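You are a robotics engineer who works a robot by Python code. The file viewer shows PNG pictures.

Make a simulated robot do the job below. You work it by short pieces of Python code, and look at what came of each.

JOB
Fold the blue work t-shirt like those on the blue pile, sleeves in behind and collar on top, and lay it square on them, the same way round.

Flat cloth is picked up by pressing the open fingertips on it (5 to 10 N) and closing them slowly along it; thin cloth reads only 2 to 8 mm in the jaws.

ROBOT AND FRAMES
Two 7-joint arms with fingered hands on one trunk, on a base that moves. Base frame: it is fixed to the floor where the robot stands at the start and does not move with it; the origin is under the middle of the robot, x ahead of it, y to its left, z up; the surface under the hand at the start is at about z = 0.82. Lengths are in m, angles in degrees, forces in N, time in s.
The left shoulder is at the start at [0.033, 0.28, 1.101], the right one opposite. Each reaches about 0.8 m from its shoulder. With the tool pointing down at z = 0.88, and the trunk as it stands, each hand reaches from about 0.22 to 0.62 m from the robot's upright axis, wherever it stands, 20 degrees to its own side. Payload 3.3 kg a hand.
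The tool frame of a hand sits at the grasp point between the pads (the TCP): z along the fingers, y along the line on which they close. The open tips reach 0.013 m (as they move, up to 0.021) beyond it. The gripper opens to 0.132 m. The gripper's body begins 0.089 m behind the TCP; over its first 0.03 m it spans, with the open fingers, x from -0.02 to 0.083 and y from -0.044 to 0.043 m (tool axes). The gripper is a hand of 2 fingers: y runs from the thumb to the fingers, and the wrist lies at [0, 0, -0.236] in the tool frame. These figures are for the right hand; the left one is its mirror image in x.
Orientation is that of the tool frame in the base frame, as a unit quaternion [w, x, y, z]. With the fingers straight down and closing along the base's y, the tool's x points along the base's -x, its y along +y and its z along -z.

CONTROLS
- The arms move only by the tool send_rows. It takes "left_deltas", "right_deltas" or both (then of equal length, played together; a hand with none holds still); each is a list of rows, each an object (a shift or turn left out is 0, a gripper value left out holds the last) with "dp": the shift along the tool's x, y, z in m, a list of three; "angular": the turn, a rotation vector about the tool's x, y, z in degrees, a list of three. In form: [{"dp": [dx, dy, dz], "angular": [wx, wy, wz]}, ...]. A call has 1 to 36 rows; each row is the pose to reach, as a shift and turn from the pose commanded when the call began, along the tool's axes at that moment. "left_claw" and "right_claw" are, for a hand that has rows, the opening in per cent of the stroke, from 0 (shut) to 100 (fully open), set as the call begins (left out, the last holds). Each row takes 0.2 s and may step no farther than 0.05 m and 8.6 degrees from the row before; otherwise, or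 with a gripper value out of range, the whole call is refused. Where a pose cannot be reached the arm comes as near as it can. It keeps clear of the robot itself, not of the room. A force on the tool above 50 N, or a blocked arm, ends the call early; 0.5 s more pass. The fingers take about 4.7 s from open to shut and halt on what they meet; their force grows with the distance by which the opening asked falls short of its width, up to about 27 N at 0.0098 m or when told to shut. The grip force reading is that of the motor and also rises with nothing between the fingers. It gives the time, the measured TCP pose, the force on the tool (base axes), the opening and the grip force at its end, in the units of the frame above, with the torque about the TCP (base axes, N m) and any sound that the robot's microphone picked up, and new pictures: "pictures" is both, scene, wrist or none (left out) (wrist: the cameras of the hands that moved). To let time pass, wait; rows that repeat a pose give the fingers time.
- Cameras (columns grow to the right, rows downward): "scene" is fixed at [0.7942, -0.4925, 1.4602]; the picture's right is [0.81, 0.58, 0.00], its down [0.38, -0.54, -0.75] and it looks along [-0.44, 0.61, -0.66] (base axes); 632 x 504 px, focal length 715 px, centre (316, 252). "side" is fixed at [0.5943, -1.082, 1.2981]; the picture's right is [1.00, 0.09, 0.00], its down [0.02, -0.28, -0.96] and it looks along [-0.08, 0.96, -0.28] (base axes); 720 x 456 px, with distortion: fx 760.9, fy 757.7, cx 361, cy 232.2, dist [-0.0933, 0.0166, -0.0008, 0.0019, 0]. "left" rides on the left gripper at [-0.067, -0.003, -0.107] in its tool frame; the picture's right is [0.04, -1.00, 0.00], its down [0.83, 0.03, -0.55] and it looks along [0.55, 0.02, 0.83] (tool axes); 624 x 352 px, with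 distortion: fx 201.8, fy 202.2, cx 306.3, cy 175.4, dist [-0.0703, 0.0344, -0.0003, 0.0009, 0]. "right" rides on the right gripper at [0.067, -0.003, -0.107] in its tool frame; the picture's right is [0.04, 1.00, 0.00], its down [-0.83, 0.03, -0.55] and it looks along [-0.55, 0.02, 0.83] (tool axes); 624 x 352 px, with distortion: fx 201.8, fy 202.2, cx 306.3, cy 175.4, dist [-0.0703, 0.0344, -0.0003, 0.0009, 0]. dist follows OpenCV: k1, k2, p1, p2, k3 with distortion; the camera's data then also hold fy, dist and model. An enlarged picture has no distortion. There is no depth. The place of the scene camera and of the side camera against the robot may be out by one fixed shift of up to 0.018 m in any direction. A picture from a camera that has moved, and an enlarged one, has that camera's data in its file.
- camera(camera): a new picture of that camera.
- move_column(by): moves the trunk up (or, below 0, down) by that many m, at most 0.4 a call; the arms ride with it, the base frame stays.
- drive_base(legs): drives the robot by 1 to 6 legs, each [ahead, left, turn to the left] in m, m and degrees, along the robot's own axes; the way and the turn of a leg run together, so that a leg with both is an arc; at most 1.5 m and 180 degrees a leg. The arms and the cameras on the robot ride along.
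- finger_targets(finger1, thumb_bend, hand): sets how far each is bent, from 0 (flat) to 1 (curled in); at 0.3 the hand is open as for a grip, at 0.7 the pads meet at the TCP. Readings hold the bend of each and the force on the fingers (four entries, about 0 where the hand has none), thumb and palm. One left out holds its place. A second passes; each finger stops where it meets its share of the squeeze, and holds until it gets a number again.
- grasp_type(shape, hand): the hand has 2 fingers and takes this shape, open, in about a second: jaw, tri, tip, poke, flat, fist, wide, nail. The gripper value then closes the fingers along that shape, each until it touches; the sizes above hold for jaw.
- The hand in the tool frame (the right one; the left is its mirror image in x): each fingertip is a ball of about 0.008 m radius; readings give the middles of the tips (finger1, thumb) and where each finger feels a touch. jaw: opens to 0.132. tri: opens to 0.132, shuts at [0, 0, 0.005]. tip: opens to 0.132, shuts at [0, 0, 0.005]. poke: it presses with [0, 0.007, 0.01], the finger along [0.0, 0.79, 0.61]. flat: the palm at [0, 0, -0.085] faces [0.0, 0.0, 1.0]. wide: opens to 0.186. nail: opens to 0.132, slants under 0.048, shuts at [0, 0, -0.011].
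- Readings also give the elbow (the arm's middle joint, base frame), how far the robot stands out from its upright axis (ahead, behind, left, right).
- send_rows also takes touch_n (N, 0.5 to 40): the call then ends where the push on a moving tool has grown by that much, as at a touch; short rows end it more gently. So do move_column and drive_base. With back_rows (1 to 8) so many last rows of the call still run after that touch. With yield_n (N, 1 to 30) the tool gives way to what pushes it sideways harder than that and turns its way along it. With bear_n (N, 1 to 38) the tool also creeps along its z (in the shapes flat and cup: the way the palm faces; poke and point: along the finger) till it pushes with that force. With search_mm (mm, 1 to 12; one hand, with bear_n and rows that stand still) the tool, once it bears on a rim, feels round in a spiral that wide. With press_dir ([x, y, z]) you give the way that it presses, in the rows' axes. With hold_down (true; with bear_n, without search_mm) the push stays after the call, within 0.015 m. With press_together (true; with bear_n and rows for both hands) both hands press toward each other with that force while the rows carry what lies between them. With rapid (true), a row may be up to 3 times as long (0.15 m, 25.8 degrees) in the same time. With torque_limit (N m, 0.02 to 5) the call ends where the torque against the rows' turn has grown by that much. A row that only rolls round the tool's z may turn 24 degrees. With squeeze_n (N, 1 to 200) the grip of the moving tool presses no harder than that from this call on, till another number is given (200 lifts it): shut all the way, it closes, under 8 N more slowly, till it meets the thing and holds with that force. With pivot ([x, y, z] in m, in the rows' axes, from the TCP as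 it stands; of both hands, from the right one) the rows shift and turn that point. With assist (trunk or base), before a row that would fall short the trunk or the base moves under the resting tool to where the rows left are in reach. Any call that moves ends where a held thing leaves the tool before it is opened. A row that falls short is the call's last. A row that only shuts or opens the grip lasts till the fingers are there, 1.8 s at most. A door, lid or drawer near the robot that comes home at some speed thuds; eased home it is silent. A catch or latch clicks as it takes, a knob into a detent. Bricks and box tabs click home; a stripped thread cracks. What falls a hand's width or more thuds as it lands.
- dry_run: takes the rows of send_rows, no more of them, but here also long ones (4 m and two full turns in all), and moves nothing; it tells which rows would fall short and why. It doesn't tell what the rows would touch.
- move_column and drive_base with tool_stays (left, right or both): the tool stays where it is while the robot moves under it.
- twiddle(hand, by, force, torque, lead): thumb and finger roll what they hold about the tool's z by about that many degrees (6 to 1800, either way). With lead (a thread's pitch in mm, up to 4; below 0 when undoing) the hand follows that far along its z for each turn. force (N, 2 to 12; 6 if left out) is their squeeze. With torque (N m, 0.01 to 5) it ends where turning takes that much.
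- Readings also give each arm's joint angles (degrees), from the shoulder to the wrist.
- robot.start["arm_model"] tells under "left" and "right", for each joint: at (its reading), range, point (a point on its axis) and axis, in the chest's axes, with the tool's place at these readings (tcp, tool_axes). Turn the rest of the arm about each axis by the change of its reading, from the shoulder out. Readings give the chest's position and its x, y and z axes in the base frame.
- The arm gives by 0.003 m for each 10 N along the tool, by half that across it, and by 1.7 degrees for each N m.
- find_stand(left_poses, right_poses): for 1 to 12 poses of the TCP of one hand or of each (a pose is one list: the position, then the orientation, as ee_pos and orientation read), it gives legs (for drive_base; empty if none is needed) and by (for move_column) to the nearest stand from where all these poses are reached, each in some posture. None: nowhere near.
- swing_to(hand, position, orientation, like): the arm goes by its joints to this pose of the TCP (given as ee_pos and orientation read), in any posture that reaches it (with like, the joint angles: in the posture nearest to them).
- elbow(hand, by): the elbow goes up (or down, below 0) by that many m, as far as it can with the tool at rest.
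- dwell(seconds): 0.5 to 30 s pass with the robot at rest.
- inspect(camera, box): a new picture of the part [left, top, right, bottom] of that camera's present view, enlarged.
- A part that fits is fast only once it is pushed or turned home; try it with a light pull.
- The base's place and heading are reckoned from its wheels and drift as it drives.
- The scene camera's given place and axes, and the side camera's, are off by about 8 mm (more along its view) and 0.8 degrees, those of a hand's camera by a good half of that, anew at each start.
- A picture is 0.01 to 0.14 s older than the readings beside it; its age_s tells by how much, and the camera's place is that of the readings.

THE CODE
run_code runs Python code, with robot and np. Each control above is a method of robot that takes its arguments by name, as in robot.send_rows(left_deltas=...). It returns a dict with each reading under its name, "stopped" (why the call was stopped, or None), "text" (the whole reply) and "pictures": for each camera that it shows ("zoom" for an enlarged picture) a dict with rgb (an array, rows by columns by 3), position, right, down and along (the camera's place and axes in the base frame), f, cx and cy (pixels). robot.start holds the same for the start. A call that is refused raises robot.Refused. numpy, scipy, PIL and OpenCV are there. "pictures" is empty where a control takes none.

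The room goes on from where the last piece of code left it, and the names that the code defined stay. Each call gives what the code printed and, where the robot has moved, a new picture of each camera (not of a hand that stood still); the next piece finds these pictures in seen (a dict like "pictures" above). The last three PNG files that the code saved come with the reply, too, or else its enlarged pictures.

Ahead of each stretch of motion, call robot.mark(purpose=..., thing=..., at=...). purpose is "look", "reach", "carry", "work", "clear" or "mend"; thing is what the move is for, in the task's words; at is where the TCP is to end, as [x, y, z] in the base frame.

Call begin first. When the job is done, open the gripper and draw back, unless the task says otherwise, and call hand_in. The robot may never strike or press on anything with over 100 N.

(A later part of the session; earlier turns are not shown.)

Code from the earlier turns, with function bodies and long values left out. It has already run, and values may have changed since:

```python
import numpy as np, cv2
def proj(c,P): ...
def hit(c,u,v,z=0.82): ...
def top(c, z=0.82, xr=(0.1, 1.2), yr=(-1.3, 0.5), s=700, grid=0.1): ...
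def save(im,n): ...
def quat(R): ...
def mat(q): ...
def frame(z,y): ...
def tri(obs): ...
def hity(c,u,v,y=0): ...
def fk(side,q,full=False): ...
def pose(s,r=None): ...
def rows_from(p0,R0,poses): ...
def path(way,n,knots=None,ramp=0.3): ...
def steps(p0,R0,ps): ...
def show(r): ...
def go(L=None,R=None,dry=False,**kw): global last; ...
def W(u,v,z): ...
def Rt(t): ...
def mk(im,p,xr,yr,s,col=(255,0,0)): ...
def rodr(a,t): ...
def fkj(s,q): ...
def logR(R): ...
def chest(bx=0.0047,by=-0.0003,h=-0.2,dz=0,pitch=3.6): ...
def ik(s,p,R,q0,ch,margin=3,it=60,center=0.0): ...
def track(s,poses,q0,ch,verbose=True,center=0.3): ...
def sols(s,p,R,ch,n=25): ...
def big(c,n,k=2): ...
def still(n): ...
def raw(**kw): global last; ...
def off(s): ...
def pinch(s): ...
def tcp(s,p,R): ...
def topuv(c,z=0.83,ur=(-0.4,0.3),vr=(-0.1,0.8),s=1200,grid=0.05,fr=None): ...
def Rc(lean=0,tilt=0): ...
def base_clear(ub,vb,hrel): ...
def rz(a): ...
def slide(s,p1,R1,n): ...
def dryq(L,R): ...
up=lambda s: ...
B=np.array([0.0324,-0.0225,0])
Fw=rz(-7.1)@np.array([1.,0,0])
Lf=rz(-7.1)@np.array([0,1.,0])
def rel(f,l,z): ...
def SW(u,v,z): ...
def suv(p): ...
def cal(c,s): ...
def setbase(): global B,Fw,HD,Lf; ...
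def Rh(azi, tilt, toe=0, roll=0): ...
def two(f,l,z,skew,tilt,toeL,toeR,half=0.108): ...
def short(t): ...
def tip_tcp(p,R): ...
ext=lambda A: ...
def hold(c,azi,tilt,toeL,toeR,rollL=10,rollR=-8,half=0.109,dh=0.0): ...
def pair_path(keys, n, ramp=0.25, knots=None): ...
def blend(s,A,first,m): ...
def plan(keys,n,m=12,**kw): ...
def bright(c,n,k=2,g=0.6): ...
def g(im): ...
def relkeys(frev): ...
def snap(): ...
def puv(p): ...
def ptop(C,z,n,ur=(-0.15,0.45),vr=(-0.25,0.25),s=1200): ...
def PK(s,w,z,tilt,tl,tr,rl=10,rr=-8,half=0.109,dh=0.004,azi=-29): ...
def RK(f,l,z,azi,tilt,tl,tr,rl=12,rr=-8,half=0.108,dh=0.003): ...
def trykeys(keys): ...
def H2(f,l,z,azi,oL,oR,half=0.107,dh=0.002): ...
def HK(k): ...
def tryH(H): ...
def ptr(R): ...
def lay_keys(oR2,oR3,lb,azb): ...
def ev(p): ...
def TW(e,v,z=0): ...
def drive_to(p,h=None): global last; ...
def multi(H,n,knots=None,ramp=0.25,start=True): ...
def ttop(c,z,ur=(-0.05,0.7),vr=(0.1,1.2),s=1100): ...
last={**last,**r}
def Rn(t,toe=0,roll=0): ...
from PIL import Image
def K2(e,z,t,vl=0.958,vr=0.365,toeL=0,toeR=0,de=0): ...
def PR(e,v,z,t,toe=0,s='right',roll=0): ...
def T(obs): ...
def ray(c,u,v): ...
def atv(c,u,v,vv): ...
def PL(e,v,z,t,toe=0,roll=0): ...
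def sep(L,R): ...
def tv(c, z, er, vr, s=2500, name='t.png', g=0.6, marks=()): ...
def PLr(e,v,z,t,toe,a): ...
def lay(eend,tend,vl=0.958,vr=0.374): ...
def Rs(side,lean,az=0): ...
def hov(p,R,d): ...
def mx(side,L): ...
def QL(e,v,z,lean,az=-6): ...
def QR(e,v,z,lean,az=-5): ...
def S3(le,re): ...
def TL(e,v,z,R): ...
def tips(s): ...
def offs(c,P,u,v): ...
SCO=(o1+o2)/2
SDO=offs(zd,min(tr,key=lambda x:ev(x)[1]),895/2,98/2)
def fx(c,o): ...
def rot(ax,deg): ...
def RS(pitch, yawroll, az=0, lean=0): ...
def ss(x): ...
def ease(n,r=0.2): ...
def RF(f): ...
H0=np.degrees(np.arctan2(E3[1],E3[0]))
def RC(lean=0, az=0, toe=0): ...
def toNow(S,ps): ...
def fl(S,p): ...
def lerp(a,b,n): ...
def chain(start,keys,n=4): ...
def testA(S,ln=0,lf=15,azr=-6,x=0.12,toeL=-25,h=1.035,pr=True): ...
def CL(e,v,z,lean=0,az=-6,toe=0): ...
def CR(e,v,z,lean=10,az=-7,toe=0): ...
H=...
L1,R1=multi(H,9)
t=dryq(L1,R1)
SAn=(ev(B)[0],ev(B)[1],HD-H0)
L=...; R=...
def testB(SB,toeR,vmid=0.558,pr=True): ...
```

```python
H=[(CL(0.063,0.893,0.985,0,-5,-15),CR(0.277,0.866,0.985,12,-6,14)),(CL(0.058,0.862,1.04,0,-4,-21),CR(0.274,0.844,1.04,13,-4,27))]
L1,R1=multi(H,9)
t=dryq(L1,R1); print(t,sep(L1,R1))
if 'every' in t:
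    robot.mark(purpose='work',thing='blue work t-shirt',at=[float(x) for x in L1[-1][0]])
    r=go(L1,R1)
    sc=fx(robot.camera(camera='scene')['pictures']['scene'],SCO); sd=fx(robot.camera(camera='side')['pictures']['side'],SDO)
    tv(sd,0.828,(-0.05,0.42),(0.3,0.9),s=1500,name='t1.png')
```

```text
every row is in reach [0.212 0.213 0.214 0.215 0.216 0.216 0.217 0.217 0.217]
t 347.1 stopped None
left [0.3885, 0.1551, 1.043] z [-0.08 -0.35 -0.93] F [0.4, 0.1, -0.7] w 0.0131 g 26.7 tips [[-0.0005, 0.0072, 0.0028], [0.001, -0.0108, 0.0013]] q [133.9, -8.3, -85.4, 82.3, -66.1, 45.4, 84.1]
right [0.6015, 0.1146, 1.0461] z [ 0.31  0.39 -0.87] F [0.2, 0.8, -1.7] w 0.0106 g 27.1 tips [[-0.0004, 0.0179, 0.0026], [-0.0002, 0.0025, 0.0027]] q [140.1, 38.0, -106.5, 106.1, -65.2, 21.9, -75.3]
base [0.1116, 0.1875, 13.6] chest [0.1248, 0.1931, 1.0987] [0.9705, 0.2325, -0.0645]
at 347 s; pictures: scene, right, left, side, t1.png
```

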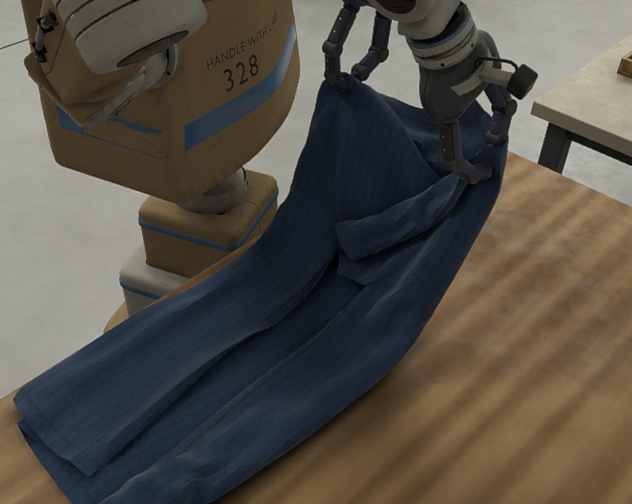

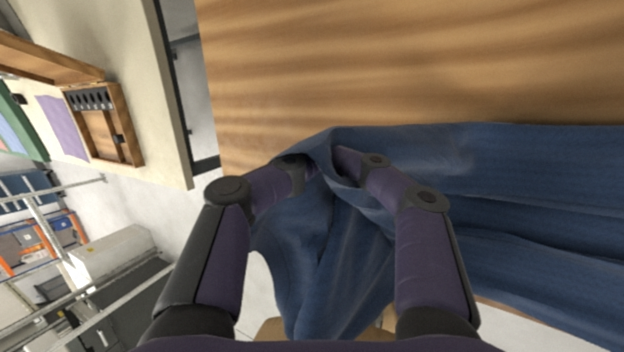

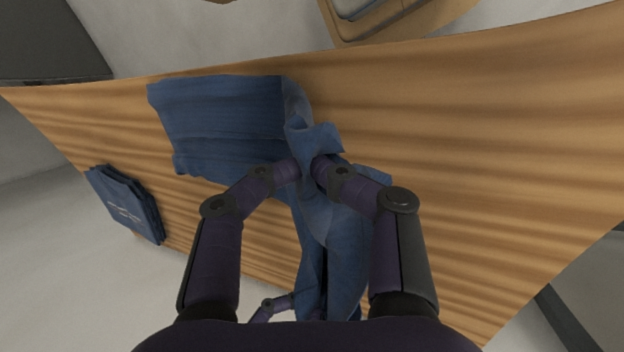

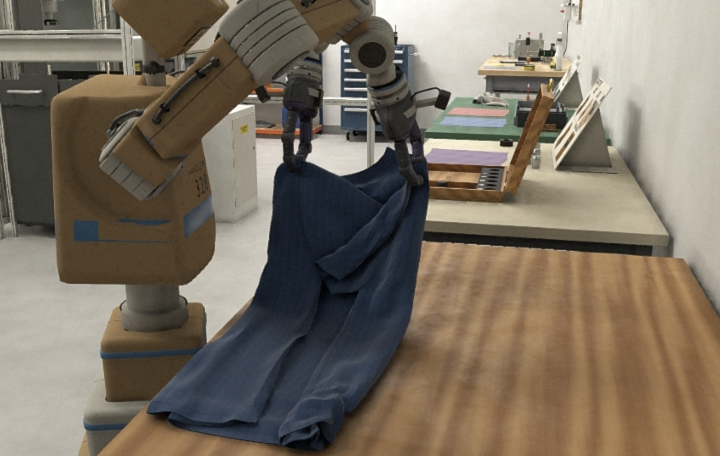

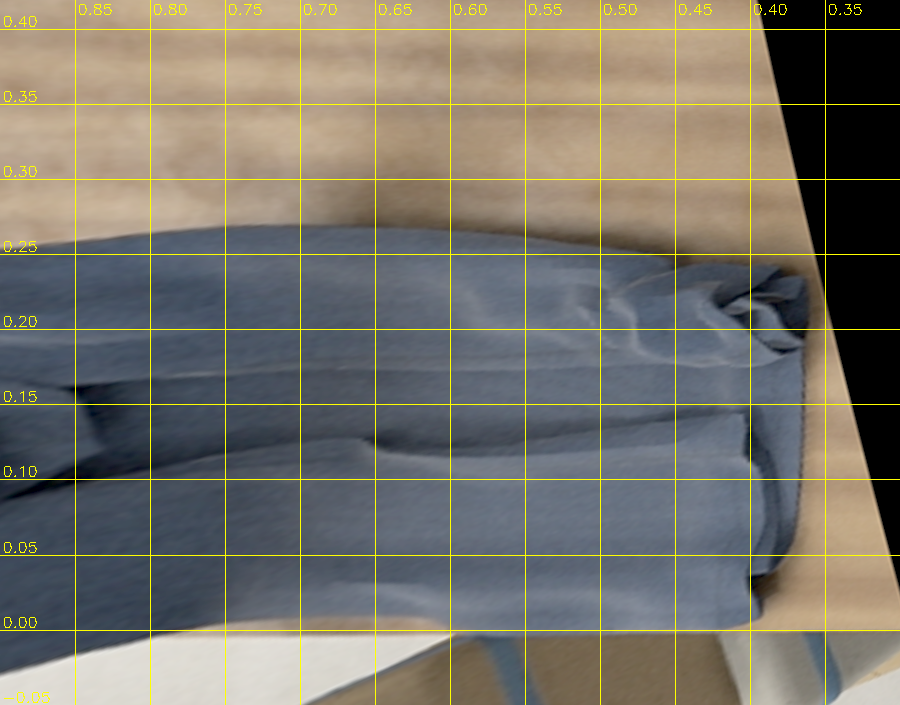

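```python
setbase(); b_=ev(B)
robot.mark(purpose='work',thing='blue work t-shirt',at=[float(x) for x in TW(0.044,0.625,1.04)])
r=drive_to(TW(b_[0]-0.014,b_[1]-0.238,0))
setbase(); print(ev(B),HD-H0); print(ev(pinch('left')),ev(pinch('right')))
```

```text
leg -0.101 -0.216 0
t 350.0 stopped None
left [0.3415, -0.0841, 1.0428] z [-0.08 -0.35 -0.93] F [0.3, 0.2, -0.7] w 0.0131 g 27.3 tips [[0.0001, 0.0072, 0.0019], [0.001, -0.0108, 0.0013]] q [133.9, -8.4, -85.4, 82.1, -66.1, 45.4, 84.0]
right [0.5539, -0.1261, 1.046] z [ 0.32  0.38 -0.87] F [0.1, 0.8, -1.8] w 0.0106 g 26.8 tips [[-0.0004, 0.0179, 0.0026], [-0.0002, 0.0025, 0.0027]] q [140.1, 37.9, -106.5, 106.1, -65.2, 21.9, -75.3]
base [0.0606, -0.0459, 13.0] chest [0.0778, -0.0433, 1.0987] [0.9725, 0.2237, -0.0644]
base e,v [-0.2387  0.6166  0.    ]
[-0.2387  0.6166  0.    ] 21.105793581956036
[0.0454 0.6194 1.0407] [0.2607 0.5989 1.039 ]
at 350 s; pictures: scene, right, left, side
```

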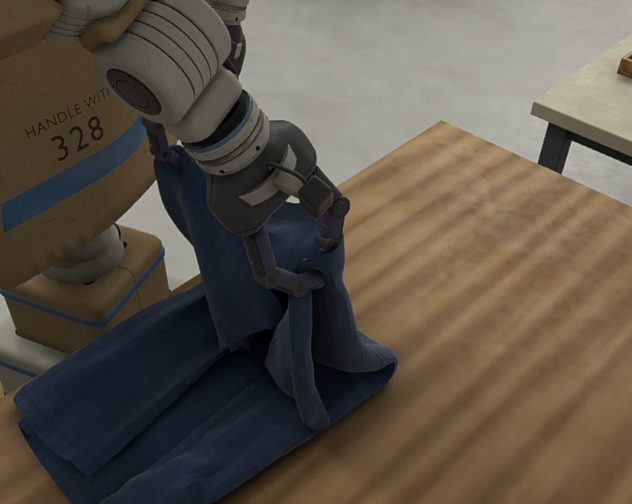

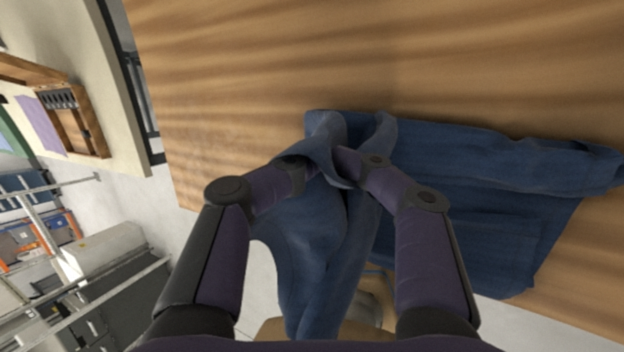

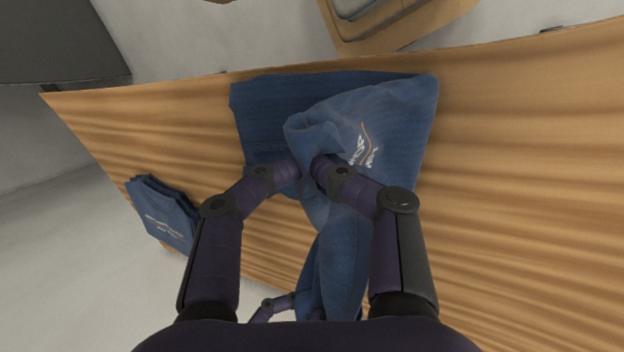

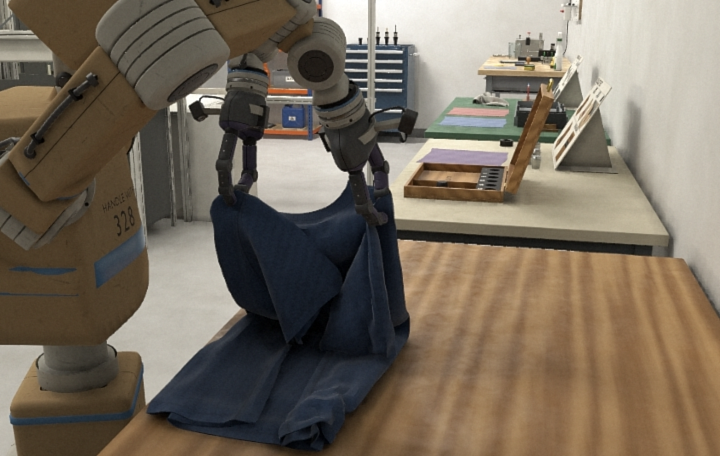

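```python
a=robot.inspect(camera='side',box=[170,160,440,400]); zd=fx(a['pictures']['zoom'],SDO); bright(zd,'z1.png',k=2,g=0.5)
a=robot.inspect(camera='scene',box=[140,180,430,460]); zs=fx(a['pictures']['zoom'],SCO); bright(zs,'z2.png',k=2,g=0.5)
C=snap(); bright(C['right'],'r.png',k=2,g=0.55)
```

```text
at 351 s; pictures: z1.png, z2.png, r.png
```

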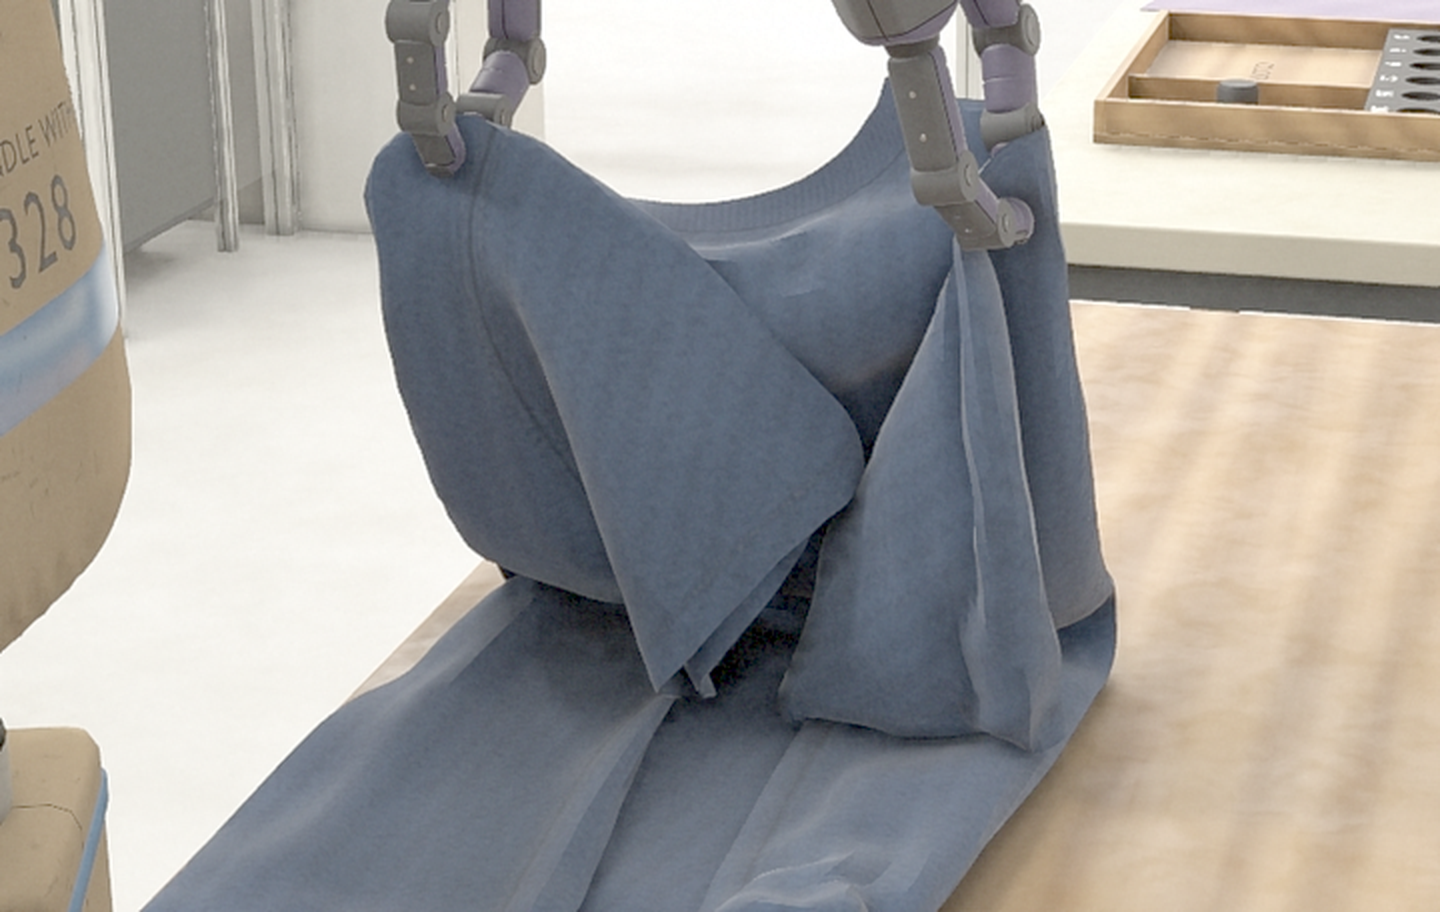

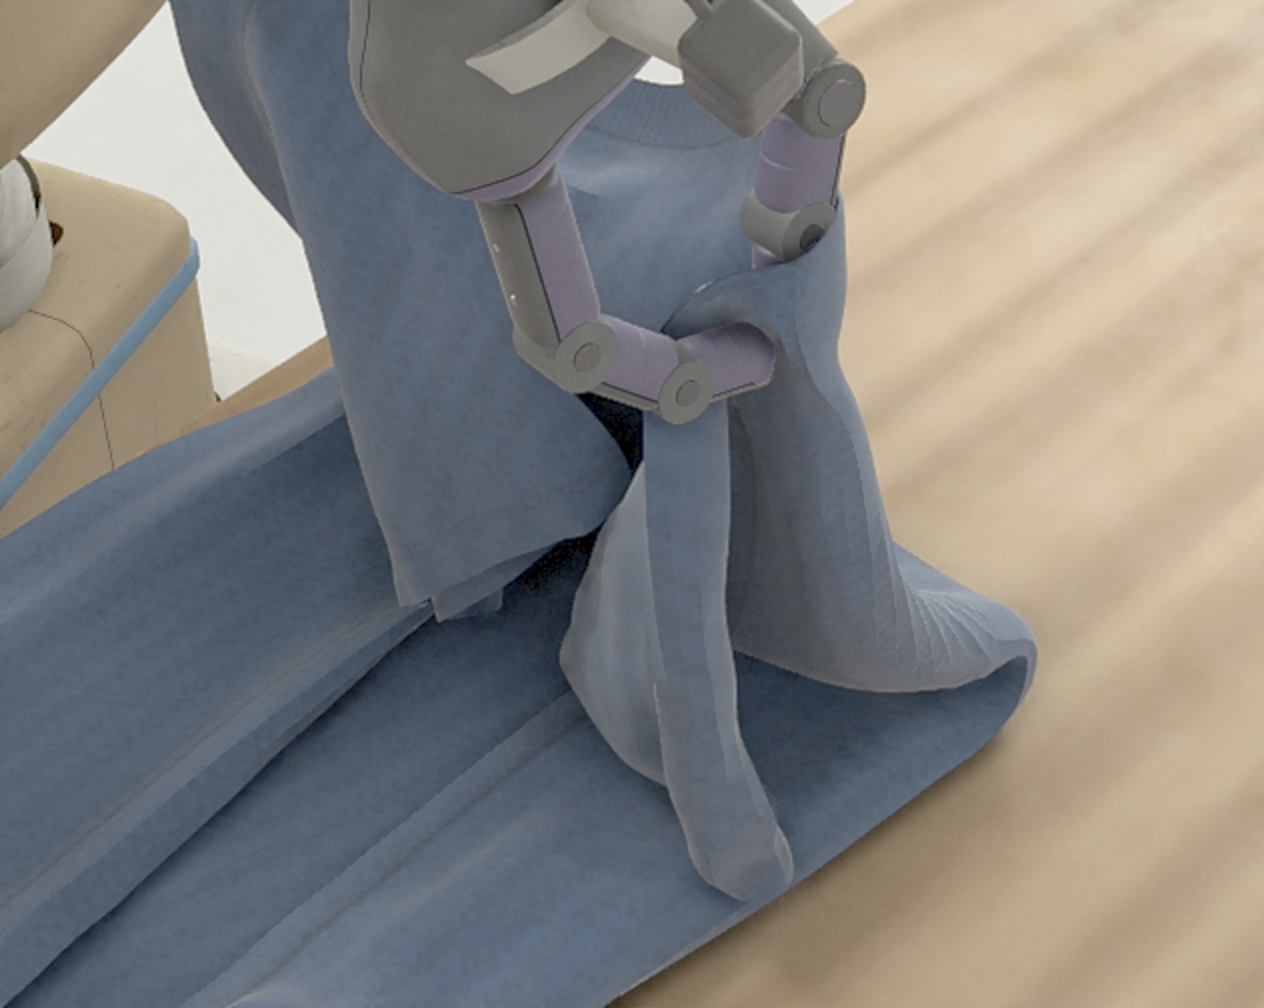

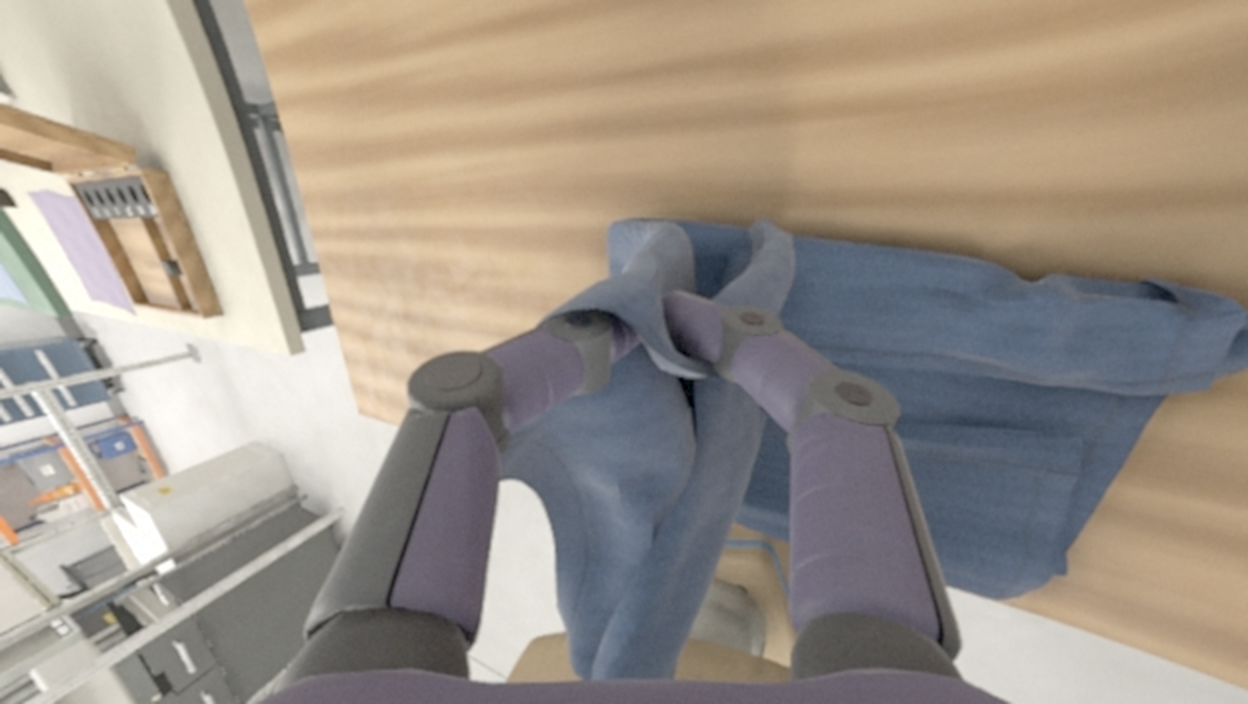

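```python
print('sleeve2 tip',T([(zd,1035/2,750/2),(zs,760/2,897/2)]),T([(zd,1035/2,750/2),(C['right'],768/2,222/2)]))
print('sleeve2 corner',T([(zd,780/2,705/2),(zs,560/2,658/2)]))
print('sleeve1 tip',T([(zd,657/2,693/2),(zs,400/2,605/2)]))
print('fold far',T([(zd,1114/2,590/2),(zs,1036/2,645/2)]))
tv(C['left'],0.835,(-0.05,0.35),(0.3,0.85),s=2000,name='t0.png'); tv(C['right'],0.835,(-0.05,0.35),(0.3,0.85),s=2000,name='t1.png')
```

```text
sleeve2 tip (array([0.268, 0.598, 0.831]), array([0.003, 0.003])) (array([0.275, 0.587, 0.838]), array([0.007, 0.007]))
sleeve2 corner (array([0.163, 0.62 , 0.829]), array([0.001, 0.001]))
sleeve1 tip (array([0.123, 0.592, 0.843]), array([0., 0.]))
fold far (array([0.276, 0.713, 0.849]), array([0.002, 0.002]))
at 351 s; pictures: t0.png, t1.png
```

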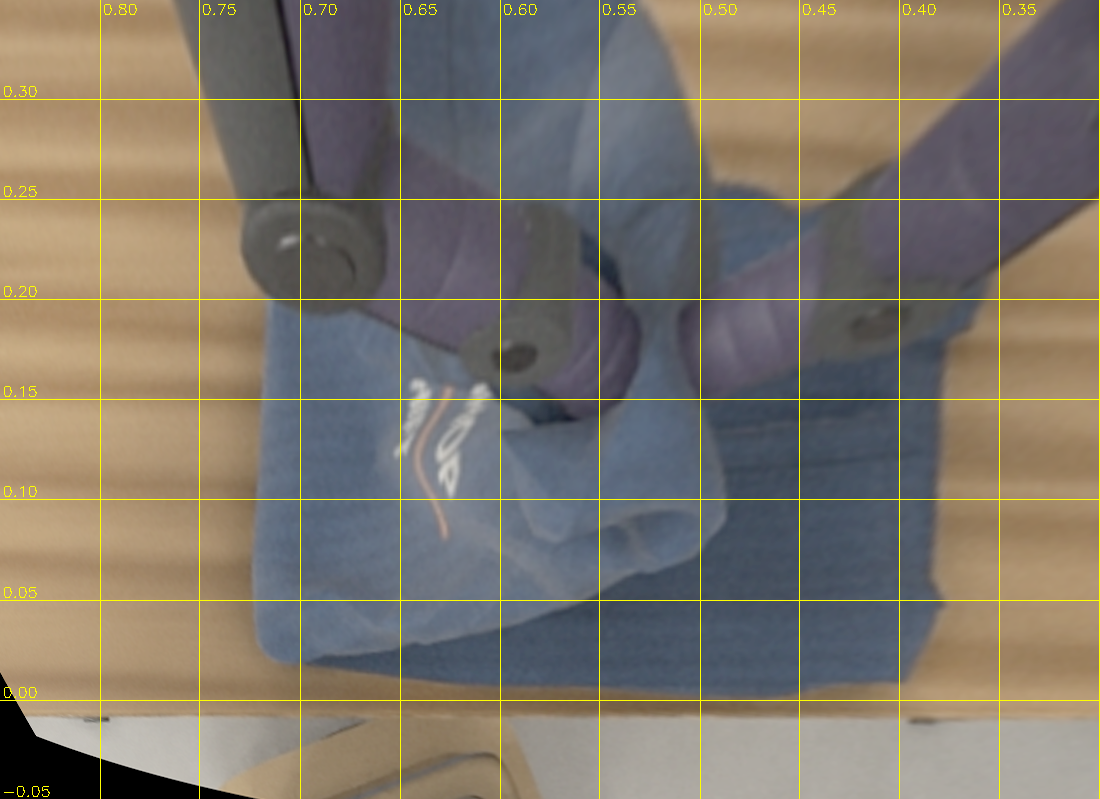

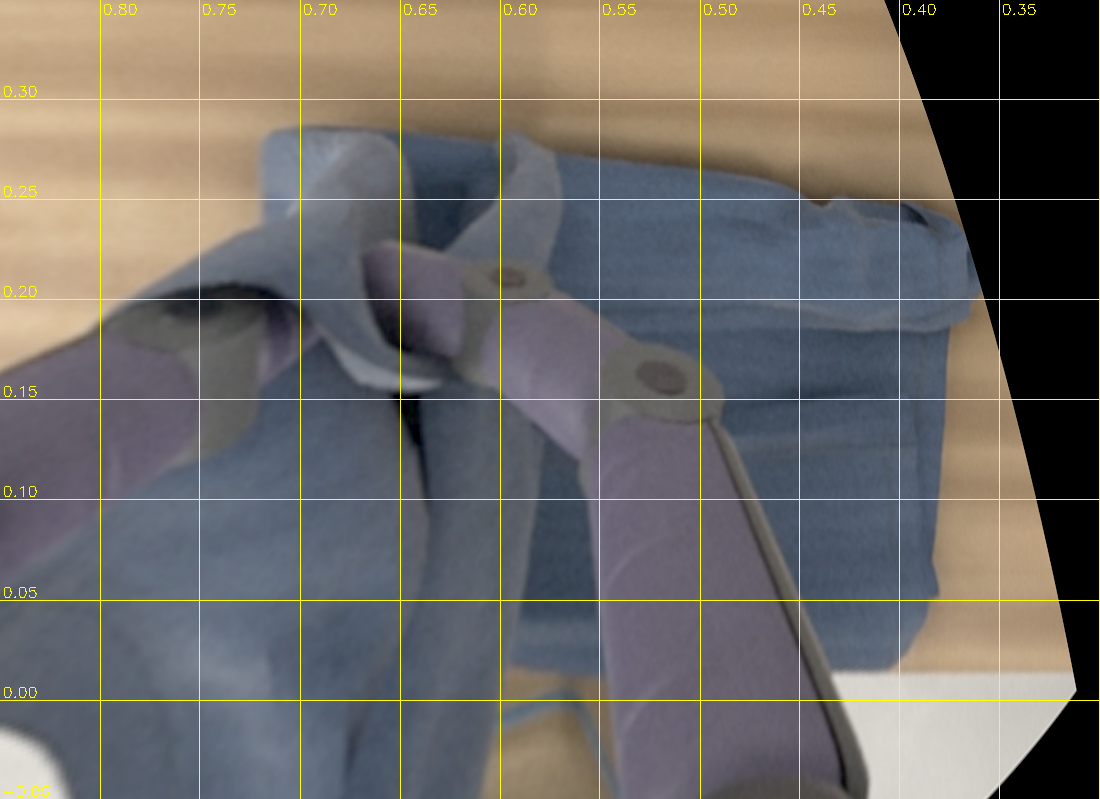

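```python
def desc():
    return [(CL(0.040,0.622,1.062,0,-3,-14),CR(0.228,0.607,1.066,11,-3,24)),
            (CL(0.036,0.60,1.045,0,-3,-8),CR(0.198,0.59,1.045,10,-3,20)),
            (CL(0.033,0.548,0.985,0,-2,-4),CR(0.212,0.548,0.985,10,-2,15)),
            (CL(0.031,0.495,0.928,0,-1,-4),CR(0.242,0.505,0.928,10,-1,11)),
            (CL(0.030,0.447,0.875,0,0,-9),CR(0.246,0.462,0.875,10,0,8))]
for vb in (0.39,0.41,0.37):
    SB=(-0.258,vb,HD-H0)
    kl=[pose('left')]+[h[0] for h in desc()]; kr=[pose('right')]+[h[1] for h in desc()]
    L=chain(pose('left'),[toNow(SB,k) for k in kl],4); R=chain(pose('right'),[toNow(SB,k) for k in kr],4)
    print(SB,fl(SB,kr[0][0])[:2],fl(SB,kl[-1][0])[:2],dryq(L,R)[:330])
```

```text
(-0.258, 0.39, np.float64(21.105793581956036)) [0.562 0.015] [ 0.288 -0.052] right hand would fall short: row 7, 8, 9, 10 (row 7: the arm would meet the robot's body; short by 0.011 m and 1.0 degrees; another posture of the arm reaches the last po
(-0.258, 0.41, np.float64(21.105793581956036)) [ 0.555 -0.003] [ 0.281 -0.07 ] every row is in reach
(-0.258, 0.37, np.float64(21.105793581956036)) [0.569 0.034] [ 0.295 -0.033] right hand would fall short: row 4, 5, 6, 7, 8, 9, 10, 11, 12, 13, 14, 15, 16 (row 4: the arm would meet the robot's body; short by 0.017 m and 0.0 degrees; another postu
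at 351 s; pictures: scene, side
```

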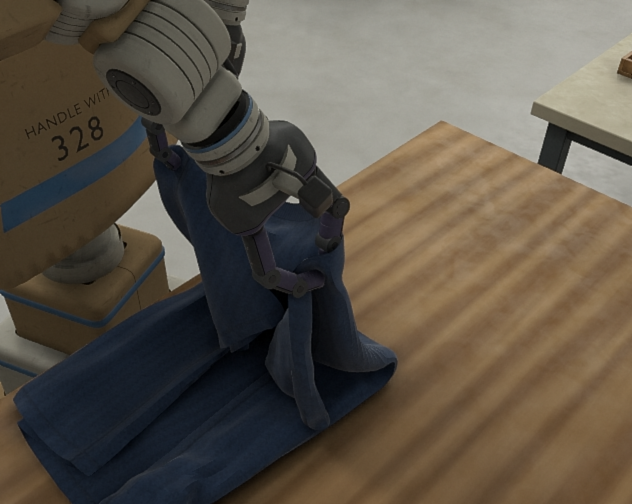

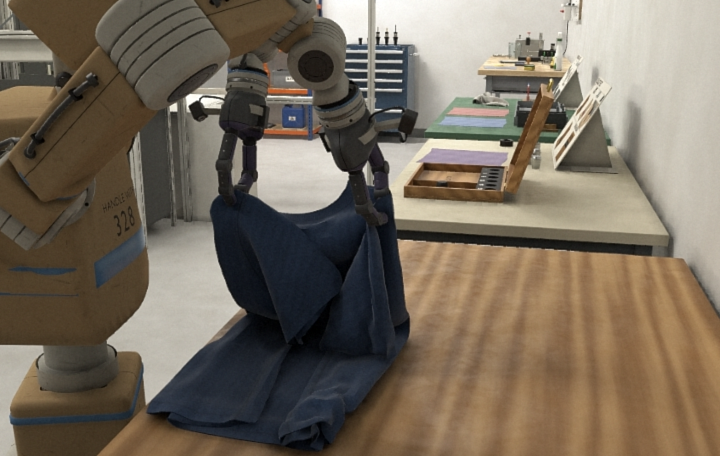

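```python
print(B,HD)
print(ev(pinch('left')),ev(pinch('right')))
print([k for k in last.keys()])
```

```text
[ 0.0606 -0.0459  0.    ] 13.0
[0.0454 0.6194 1.0407] [0.2607 0.5989 1.039 ]
['stopped', 'text', 't', 'left_ee_pos', 'left_orientation', 'left_force', 'left_wrist_torque', 'left_width', 'left_grasp_force', 'left_shape', 'left_bend', 'left_finger forces', 'left_fingertips', 'left_joint angles', 'left_elbow', 'right_ee_pos', 'right_orientation', 'right_force', 'right_wrist_torque', 'right_width', 'right_grasp_force', 'right_shape', 'right_bend', 'right_finger forces', 'right_fingertips', 'right_joint angles', 'right_elbow', 'trunk travel left (down, up)', 'robot x, y, heading', 'stands out', 'chest position', 'chest axes', 'pictures', 'arm_model', "left joints allow a turn about the tool's z of", "right joints allow a turn about the tool's z of", 'left_mean force', 'right_mean force', 'left_touch', 'stopped in row 20 (left hand)', 'right_touch']
at 351 s; pictures: none, as the robot has not moved
```

```python
sc=robot.camera(camera='scene')['pictures']['scene']; sd=robot.camera(camera='side')['pictures']['side']
C=snap()
def gam(im,g=0.6): return (255*(im/255.)**g).astype('u1')
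Image.fromarray(gam(sc['rgb'])).resize((1264,1008),Image.LANCZOS).save('a.png')
Image.fromarray(gam(sd['rgb'])).resize((1440,912),Image.LANCZOS).save('b.png')
Image.fromarray(np.vstack([gam(C['left']['rgb']),gam(C['right']['rgb'])])).resize((1248,1408),Image.LANCZOS).save('c.png')
```

```text
at 351 s; pictures: a.png, b.png, c.png
```

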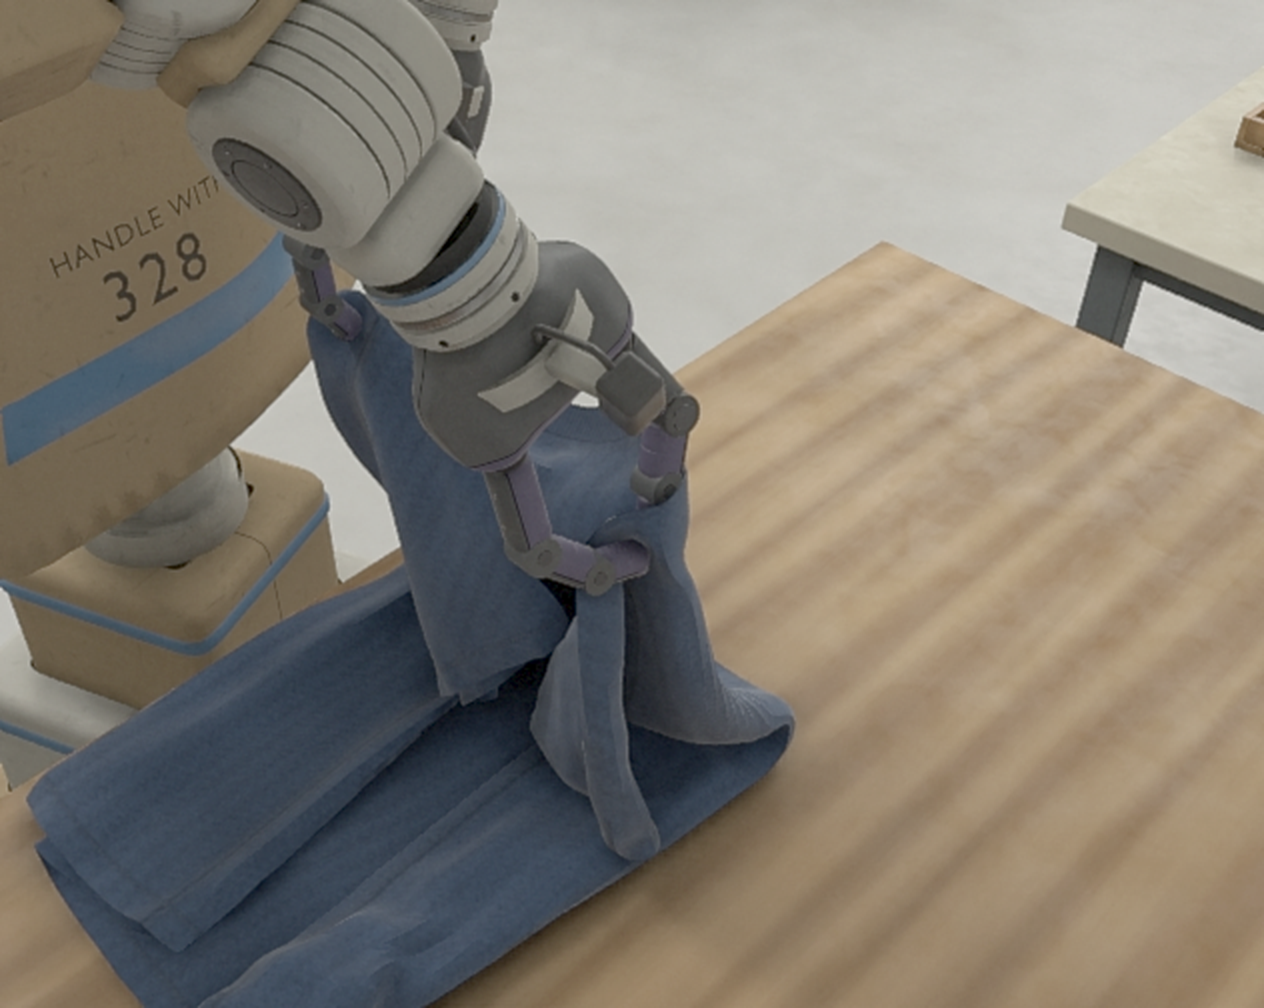

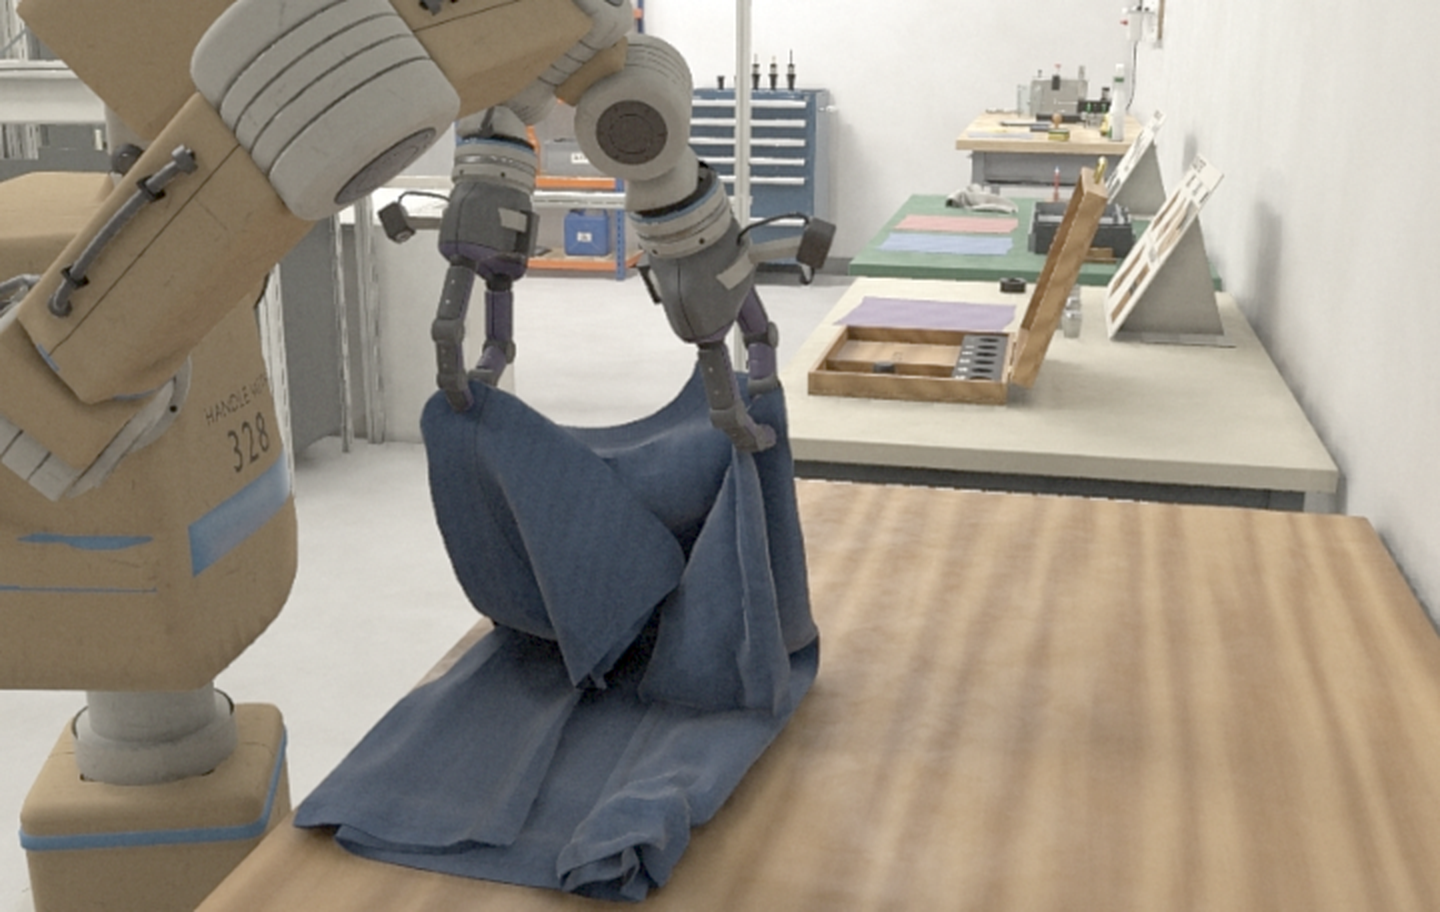

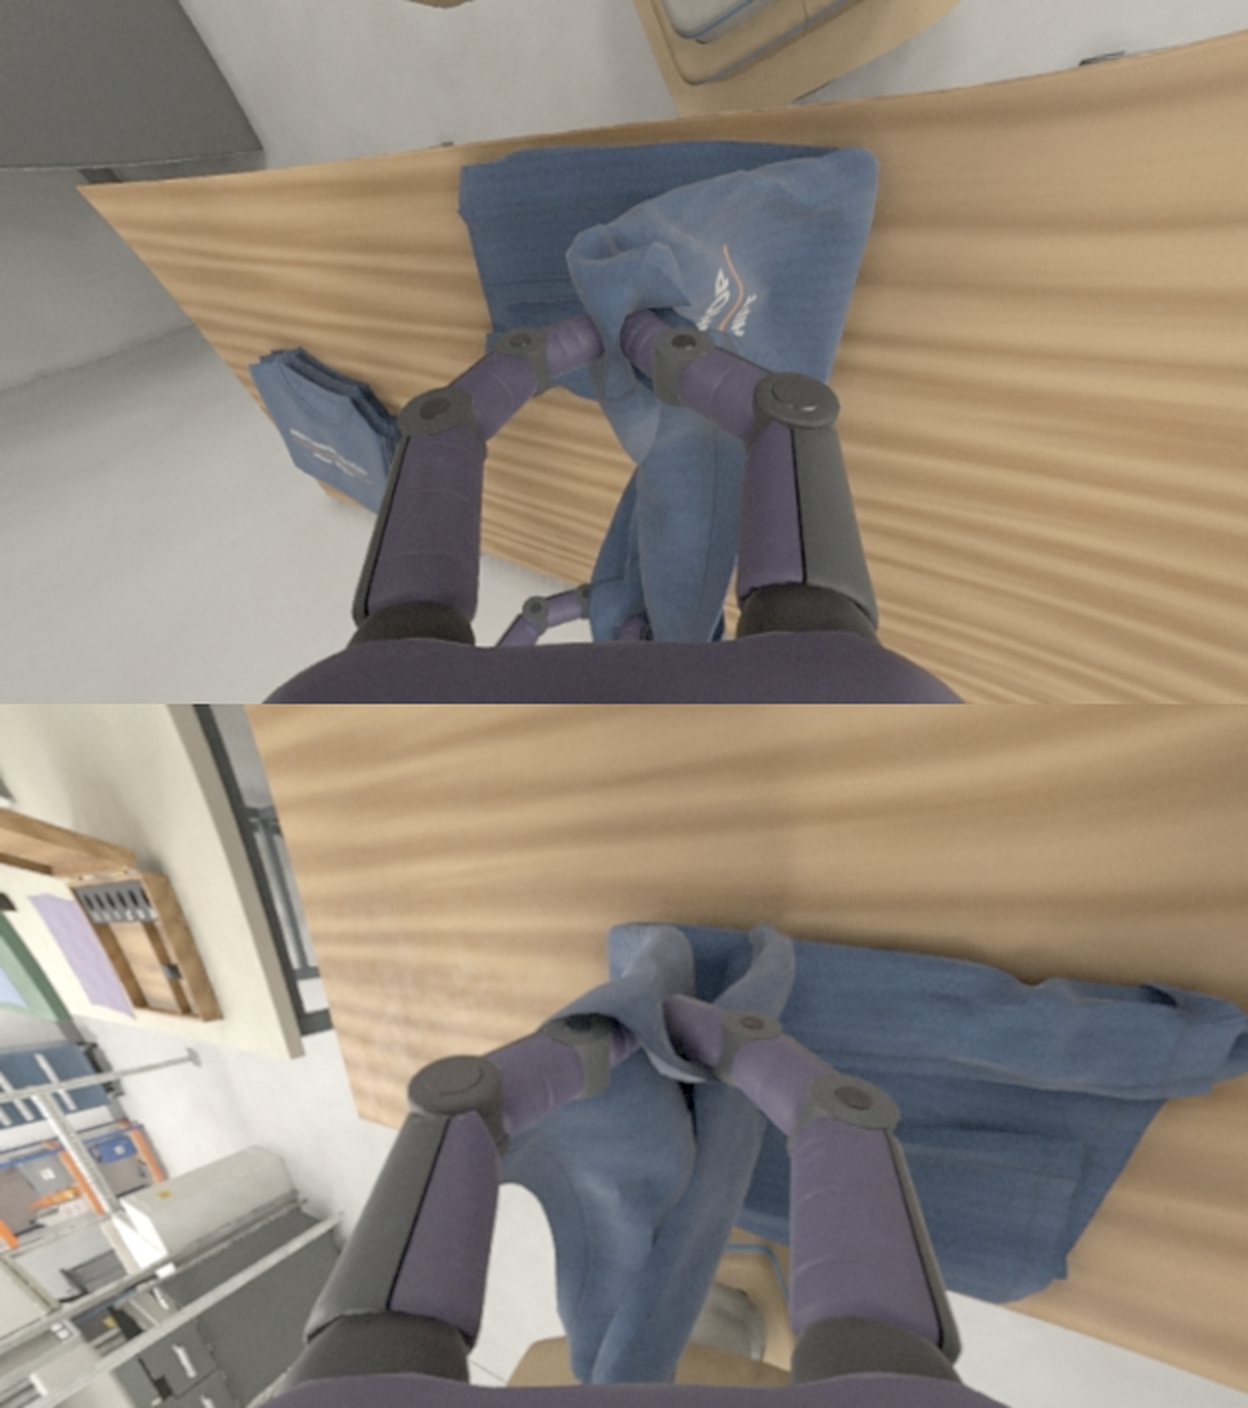

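```python
setbase()
SB=(-0.258,0.41,HD-H0)
d=TW(SB[0],SB[1],0)-B; leg=[float(d@Fw),float(d@Lf),0.0]; print(leg)
robot.mark(purpose='work',thing='blue work t-shirt',at=[float(x) for x in pose('right')[0]])
r=robot.drive_base(legs=[leg],tool_stays='both'); last={**last,**r}; show(r); setbase()
print(ev(B),HD-H0,ev(pinch('left')),ev(pinch('right')))
L,R=multi(desc(),20)
print(mx('left',L),mx('right',R),dryq(L,R))
```

```text
[-0.0923744525130837, -0.18580442488516796, 0.0]
t 355.9 stopped None
left [0.3427, -0.0887, 1.0426] z [-0.08 -0.35 -0.93] F [0.2, 0.1, -0.5] w 0.0131 g 26.6 tips [[0.0001, 0.0072, 0.0019], [0.001, -0.0108, 0.0013]] q [135.0, 18.6, -100.3, 89.7, -72.8, 53.1, 56.2]
right [0.5551, -0.1323, 1.046] z [ 0.32  0.38 -0.87] F [0.0, 0.6, -1.7] w 0.0106 g 27.0 tips [[-0.0004, 0.0179, 0.0026], [-0.0002, 0.0025, 0.0027]] q [130.8, -5.5, -112.1, 54.7, -60.1, 31.3, -78.9]
base [0.0093, -0.2496, 12.5] chest [0.0299, -0.2466, 1.0988] [0.9744, 0.2154, -0.0652]
[-0.2608  0.4077  0.    ] 20.605793581956036 [0.0472 0.615  1.0405] [0.2627 0.5929 1.039 ]
[0.021 2.939] [0.023 2.02 ] every row is in reach
at 356 s; pictures: scene, right, left, side
```

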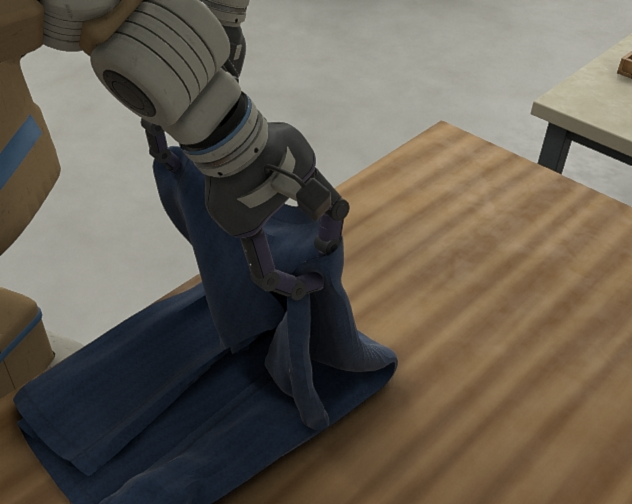

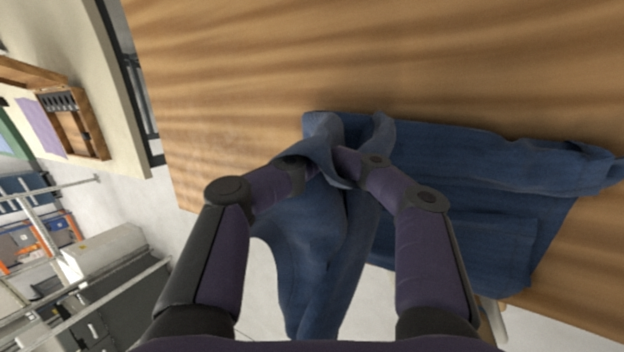

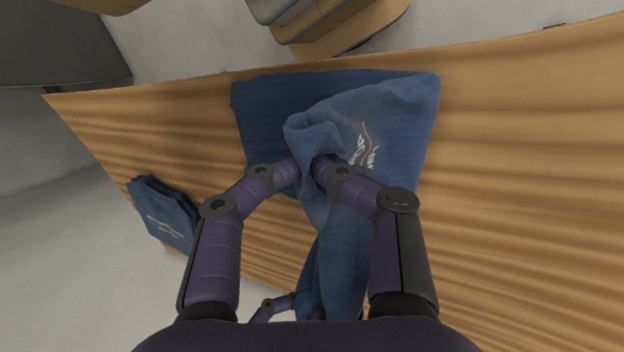

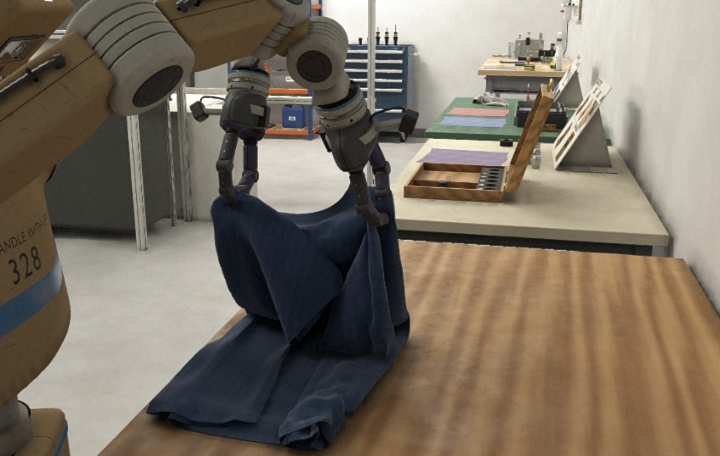

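```python
H=desc()
L,R=multi(H[:3],13)
print(mx('left',L),mx('right',R),dryq(L,R))
robot.mark(purpose='work',thing='blue work t-shirt',at=[float(x) for x in H[2][1][0]])
r=go(L,R)
print(ev(pinch('left')),ev(pinch('right')))
sc=robot.camera(camera='scene')['pictures']['scene']; sd=robot.camera(camera='side')['pictures']['side']
C=snap()
def views(sc,sd,C):
    Image.fromarray(gam(sc['rgb'])).resize((1264,1008),Image.LANCZOS).save('a.png')
    Image.fromarray(gam(sd['rgb'])).resize((1440,912),Image.LANCZOS).save('b.png')
    Image.fromarray(np.vstack([gam(C['left']['rgb']),gam(C['right']['rgb'])])).resize((1248,1408),Image.LANCZOS).save('c.png')
views(sc,sd,C)
```

```text
[0.016 2.604] [0.019 1.595] every row is in reach
t 360.3 stopped None
left [0.3192, -0.1542, 0.987] z [-0.01 -0.07 -1.  ] F [0.2, 0.3, -0.4] w 0.0126 g 27.1 tips [[0.0001, 0.0074, 0.0014], [0.0002, -0.011, 0.0035]] q [137.8, 0.3, -100.4, 96.7, -68.5, 43.2, 79.5]
right [0.4985, -0.1705, 0.9906] z [ 0.22  0.22 -0.95] F [-0.2, 0.7, -0.9] w 0.0103 g 27.1 tips [[0.0005, 0.0197, 0.0031], [-0.0002, 0.0025, 0.0027]] q [132.8, -3.2, -114.6, 71.9, -61.4, 32.4, -74.1]
base [0.0093, -0.2495, 12.5] chest [0.0296, -0.2475, 1.0989] [0.9744, 0.2154, -0.0647]
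[0.0328 0.5475 0.9844] [0.2127 0.545  0.9849]
at 361 s; pictures: scene, right, left, side, a.png, b.png, c.png
```

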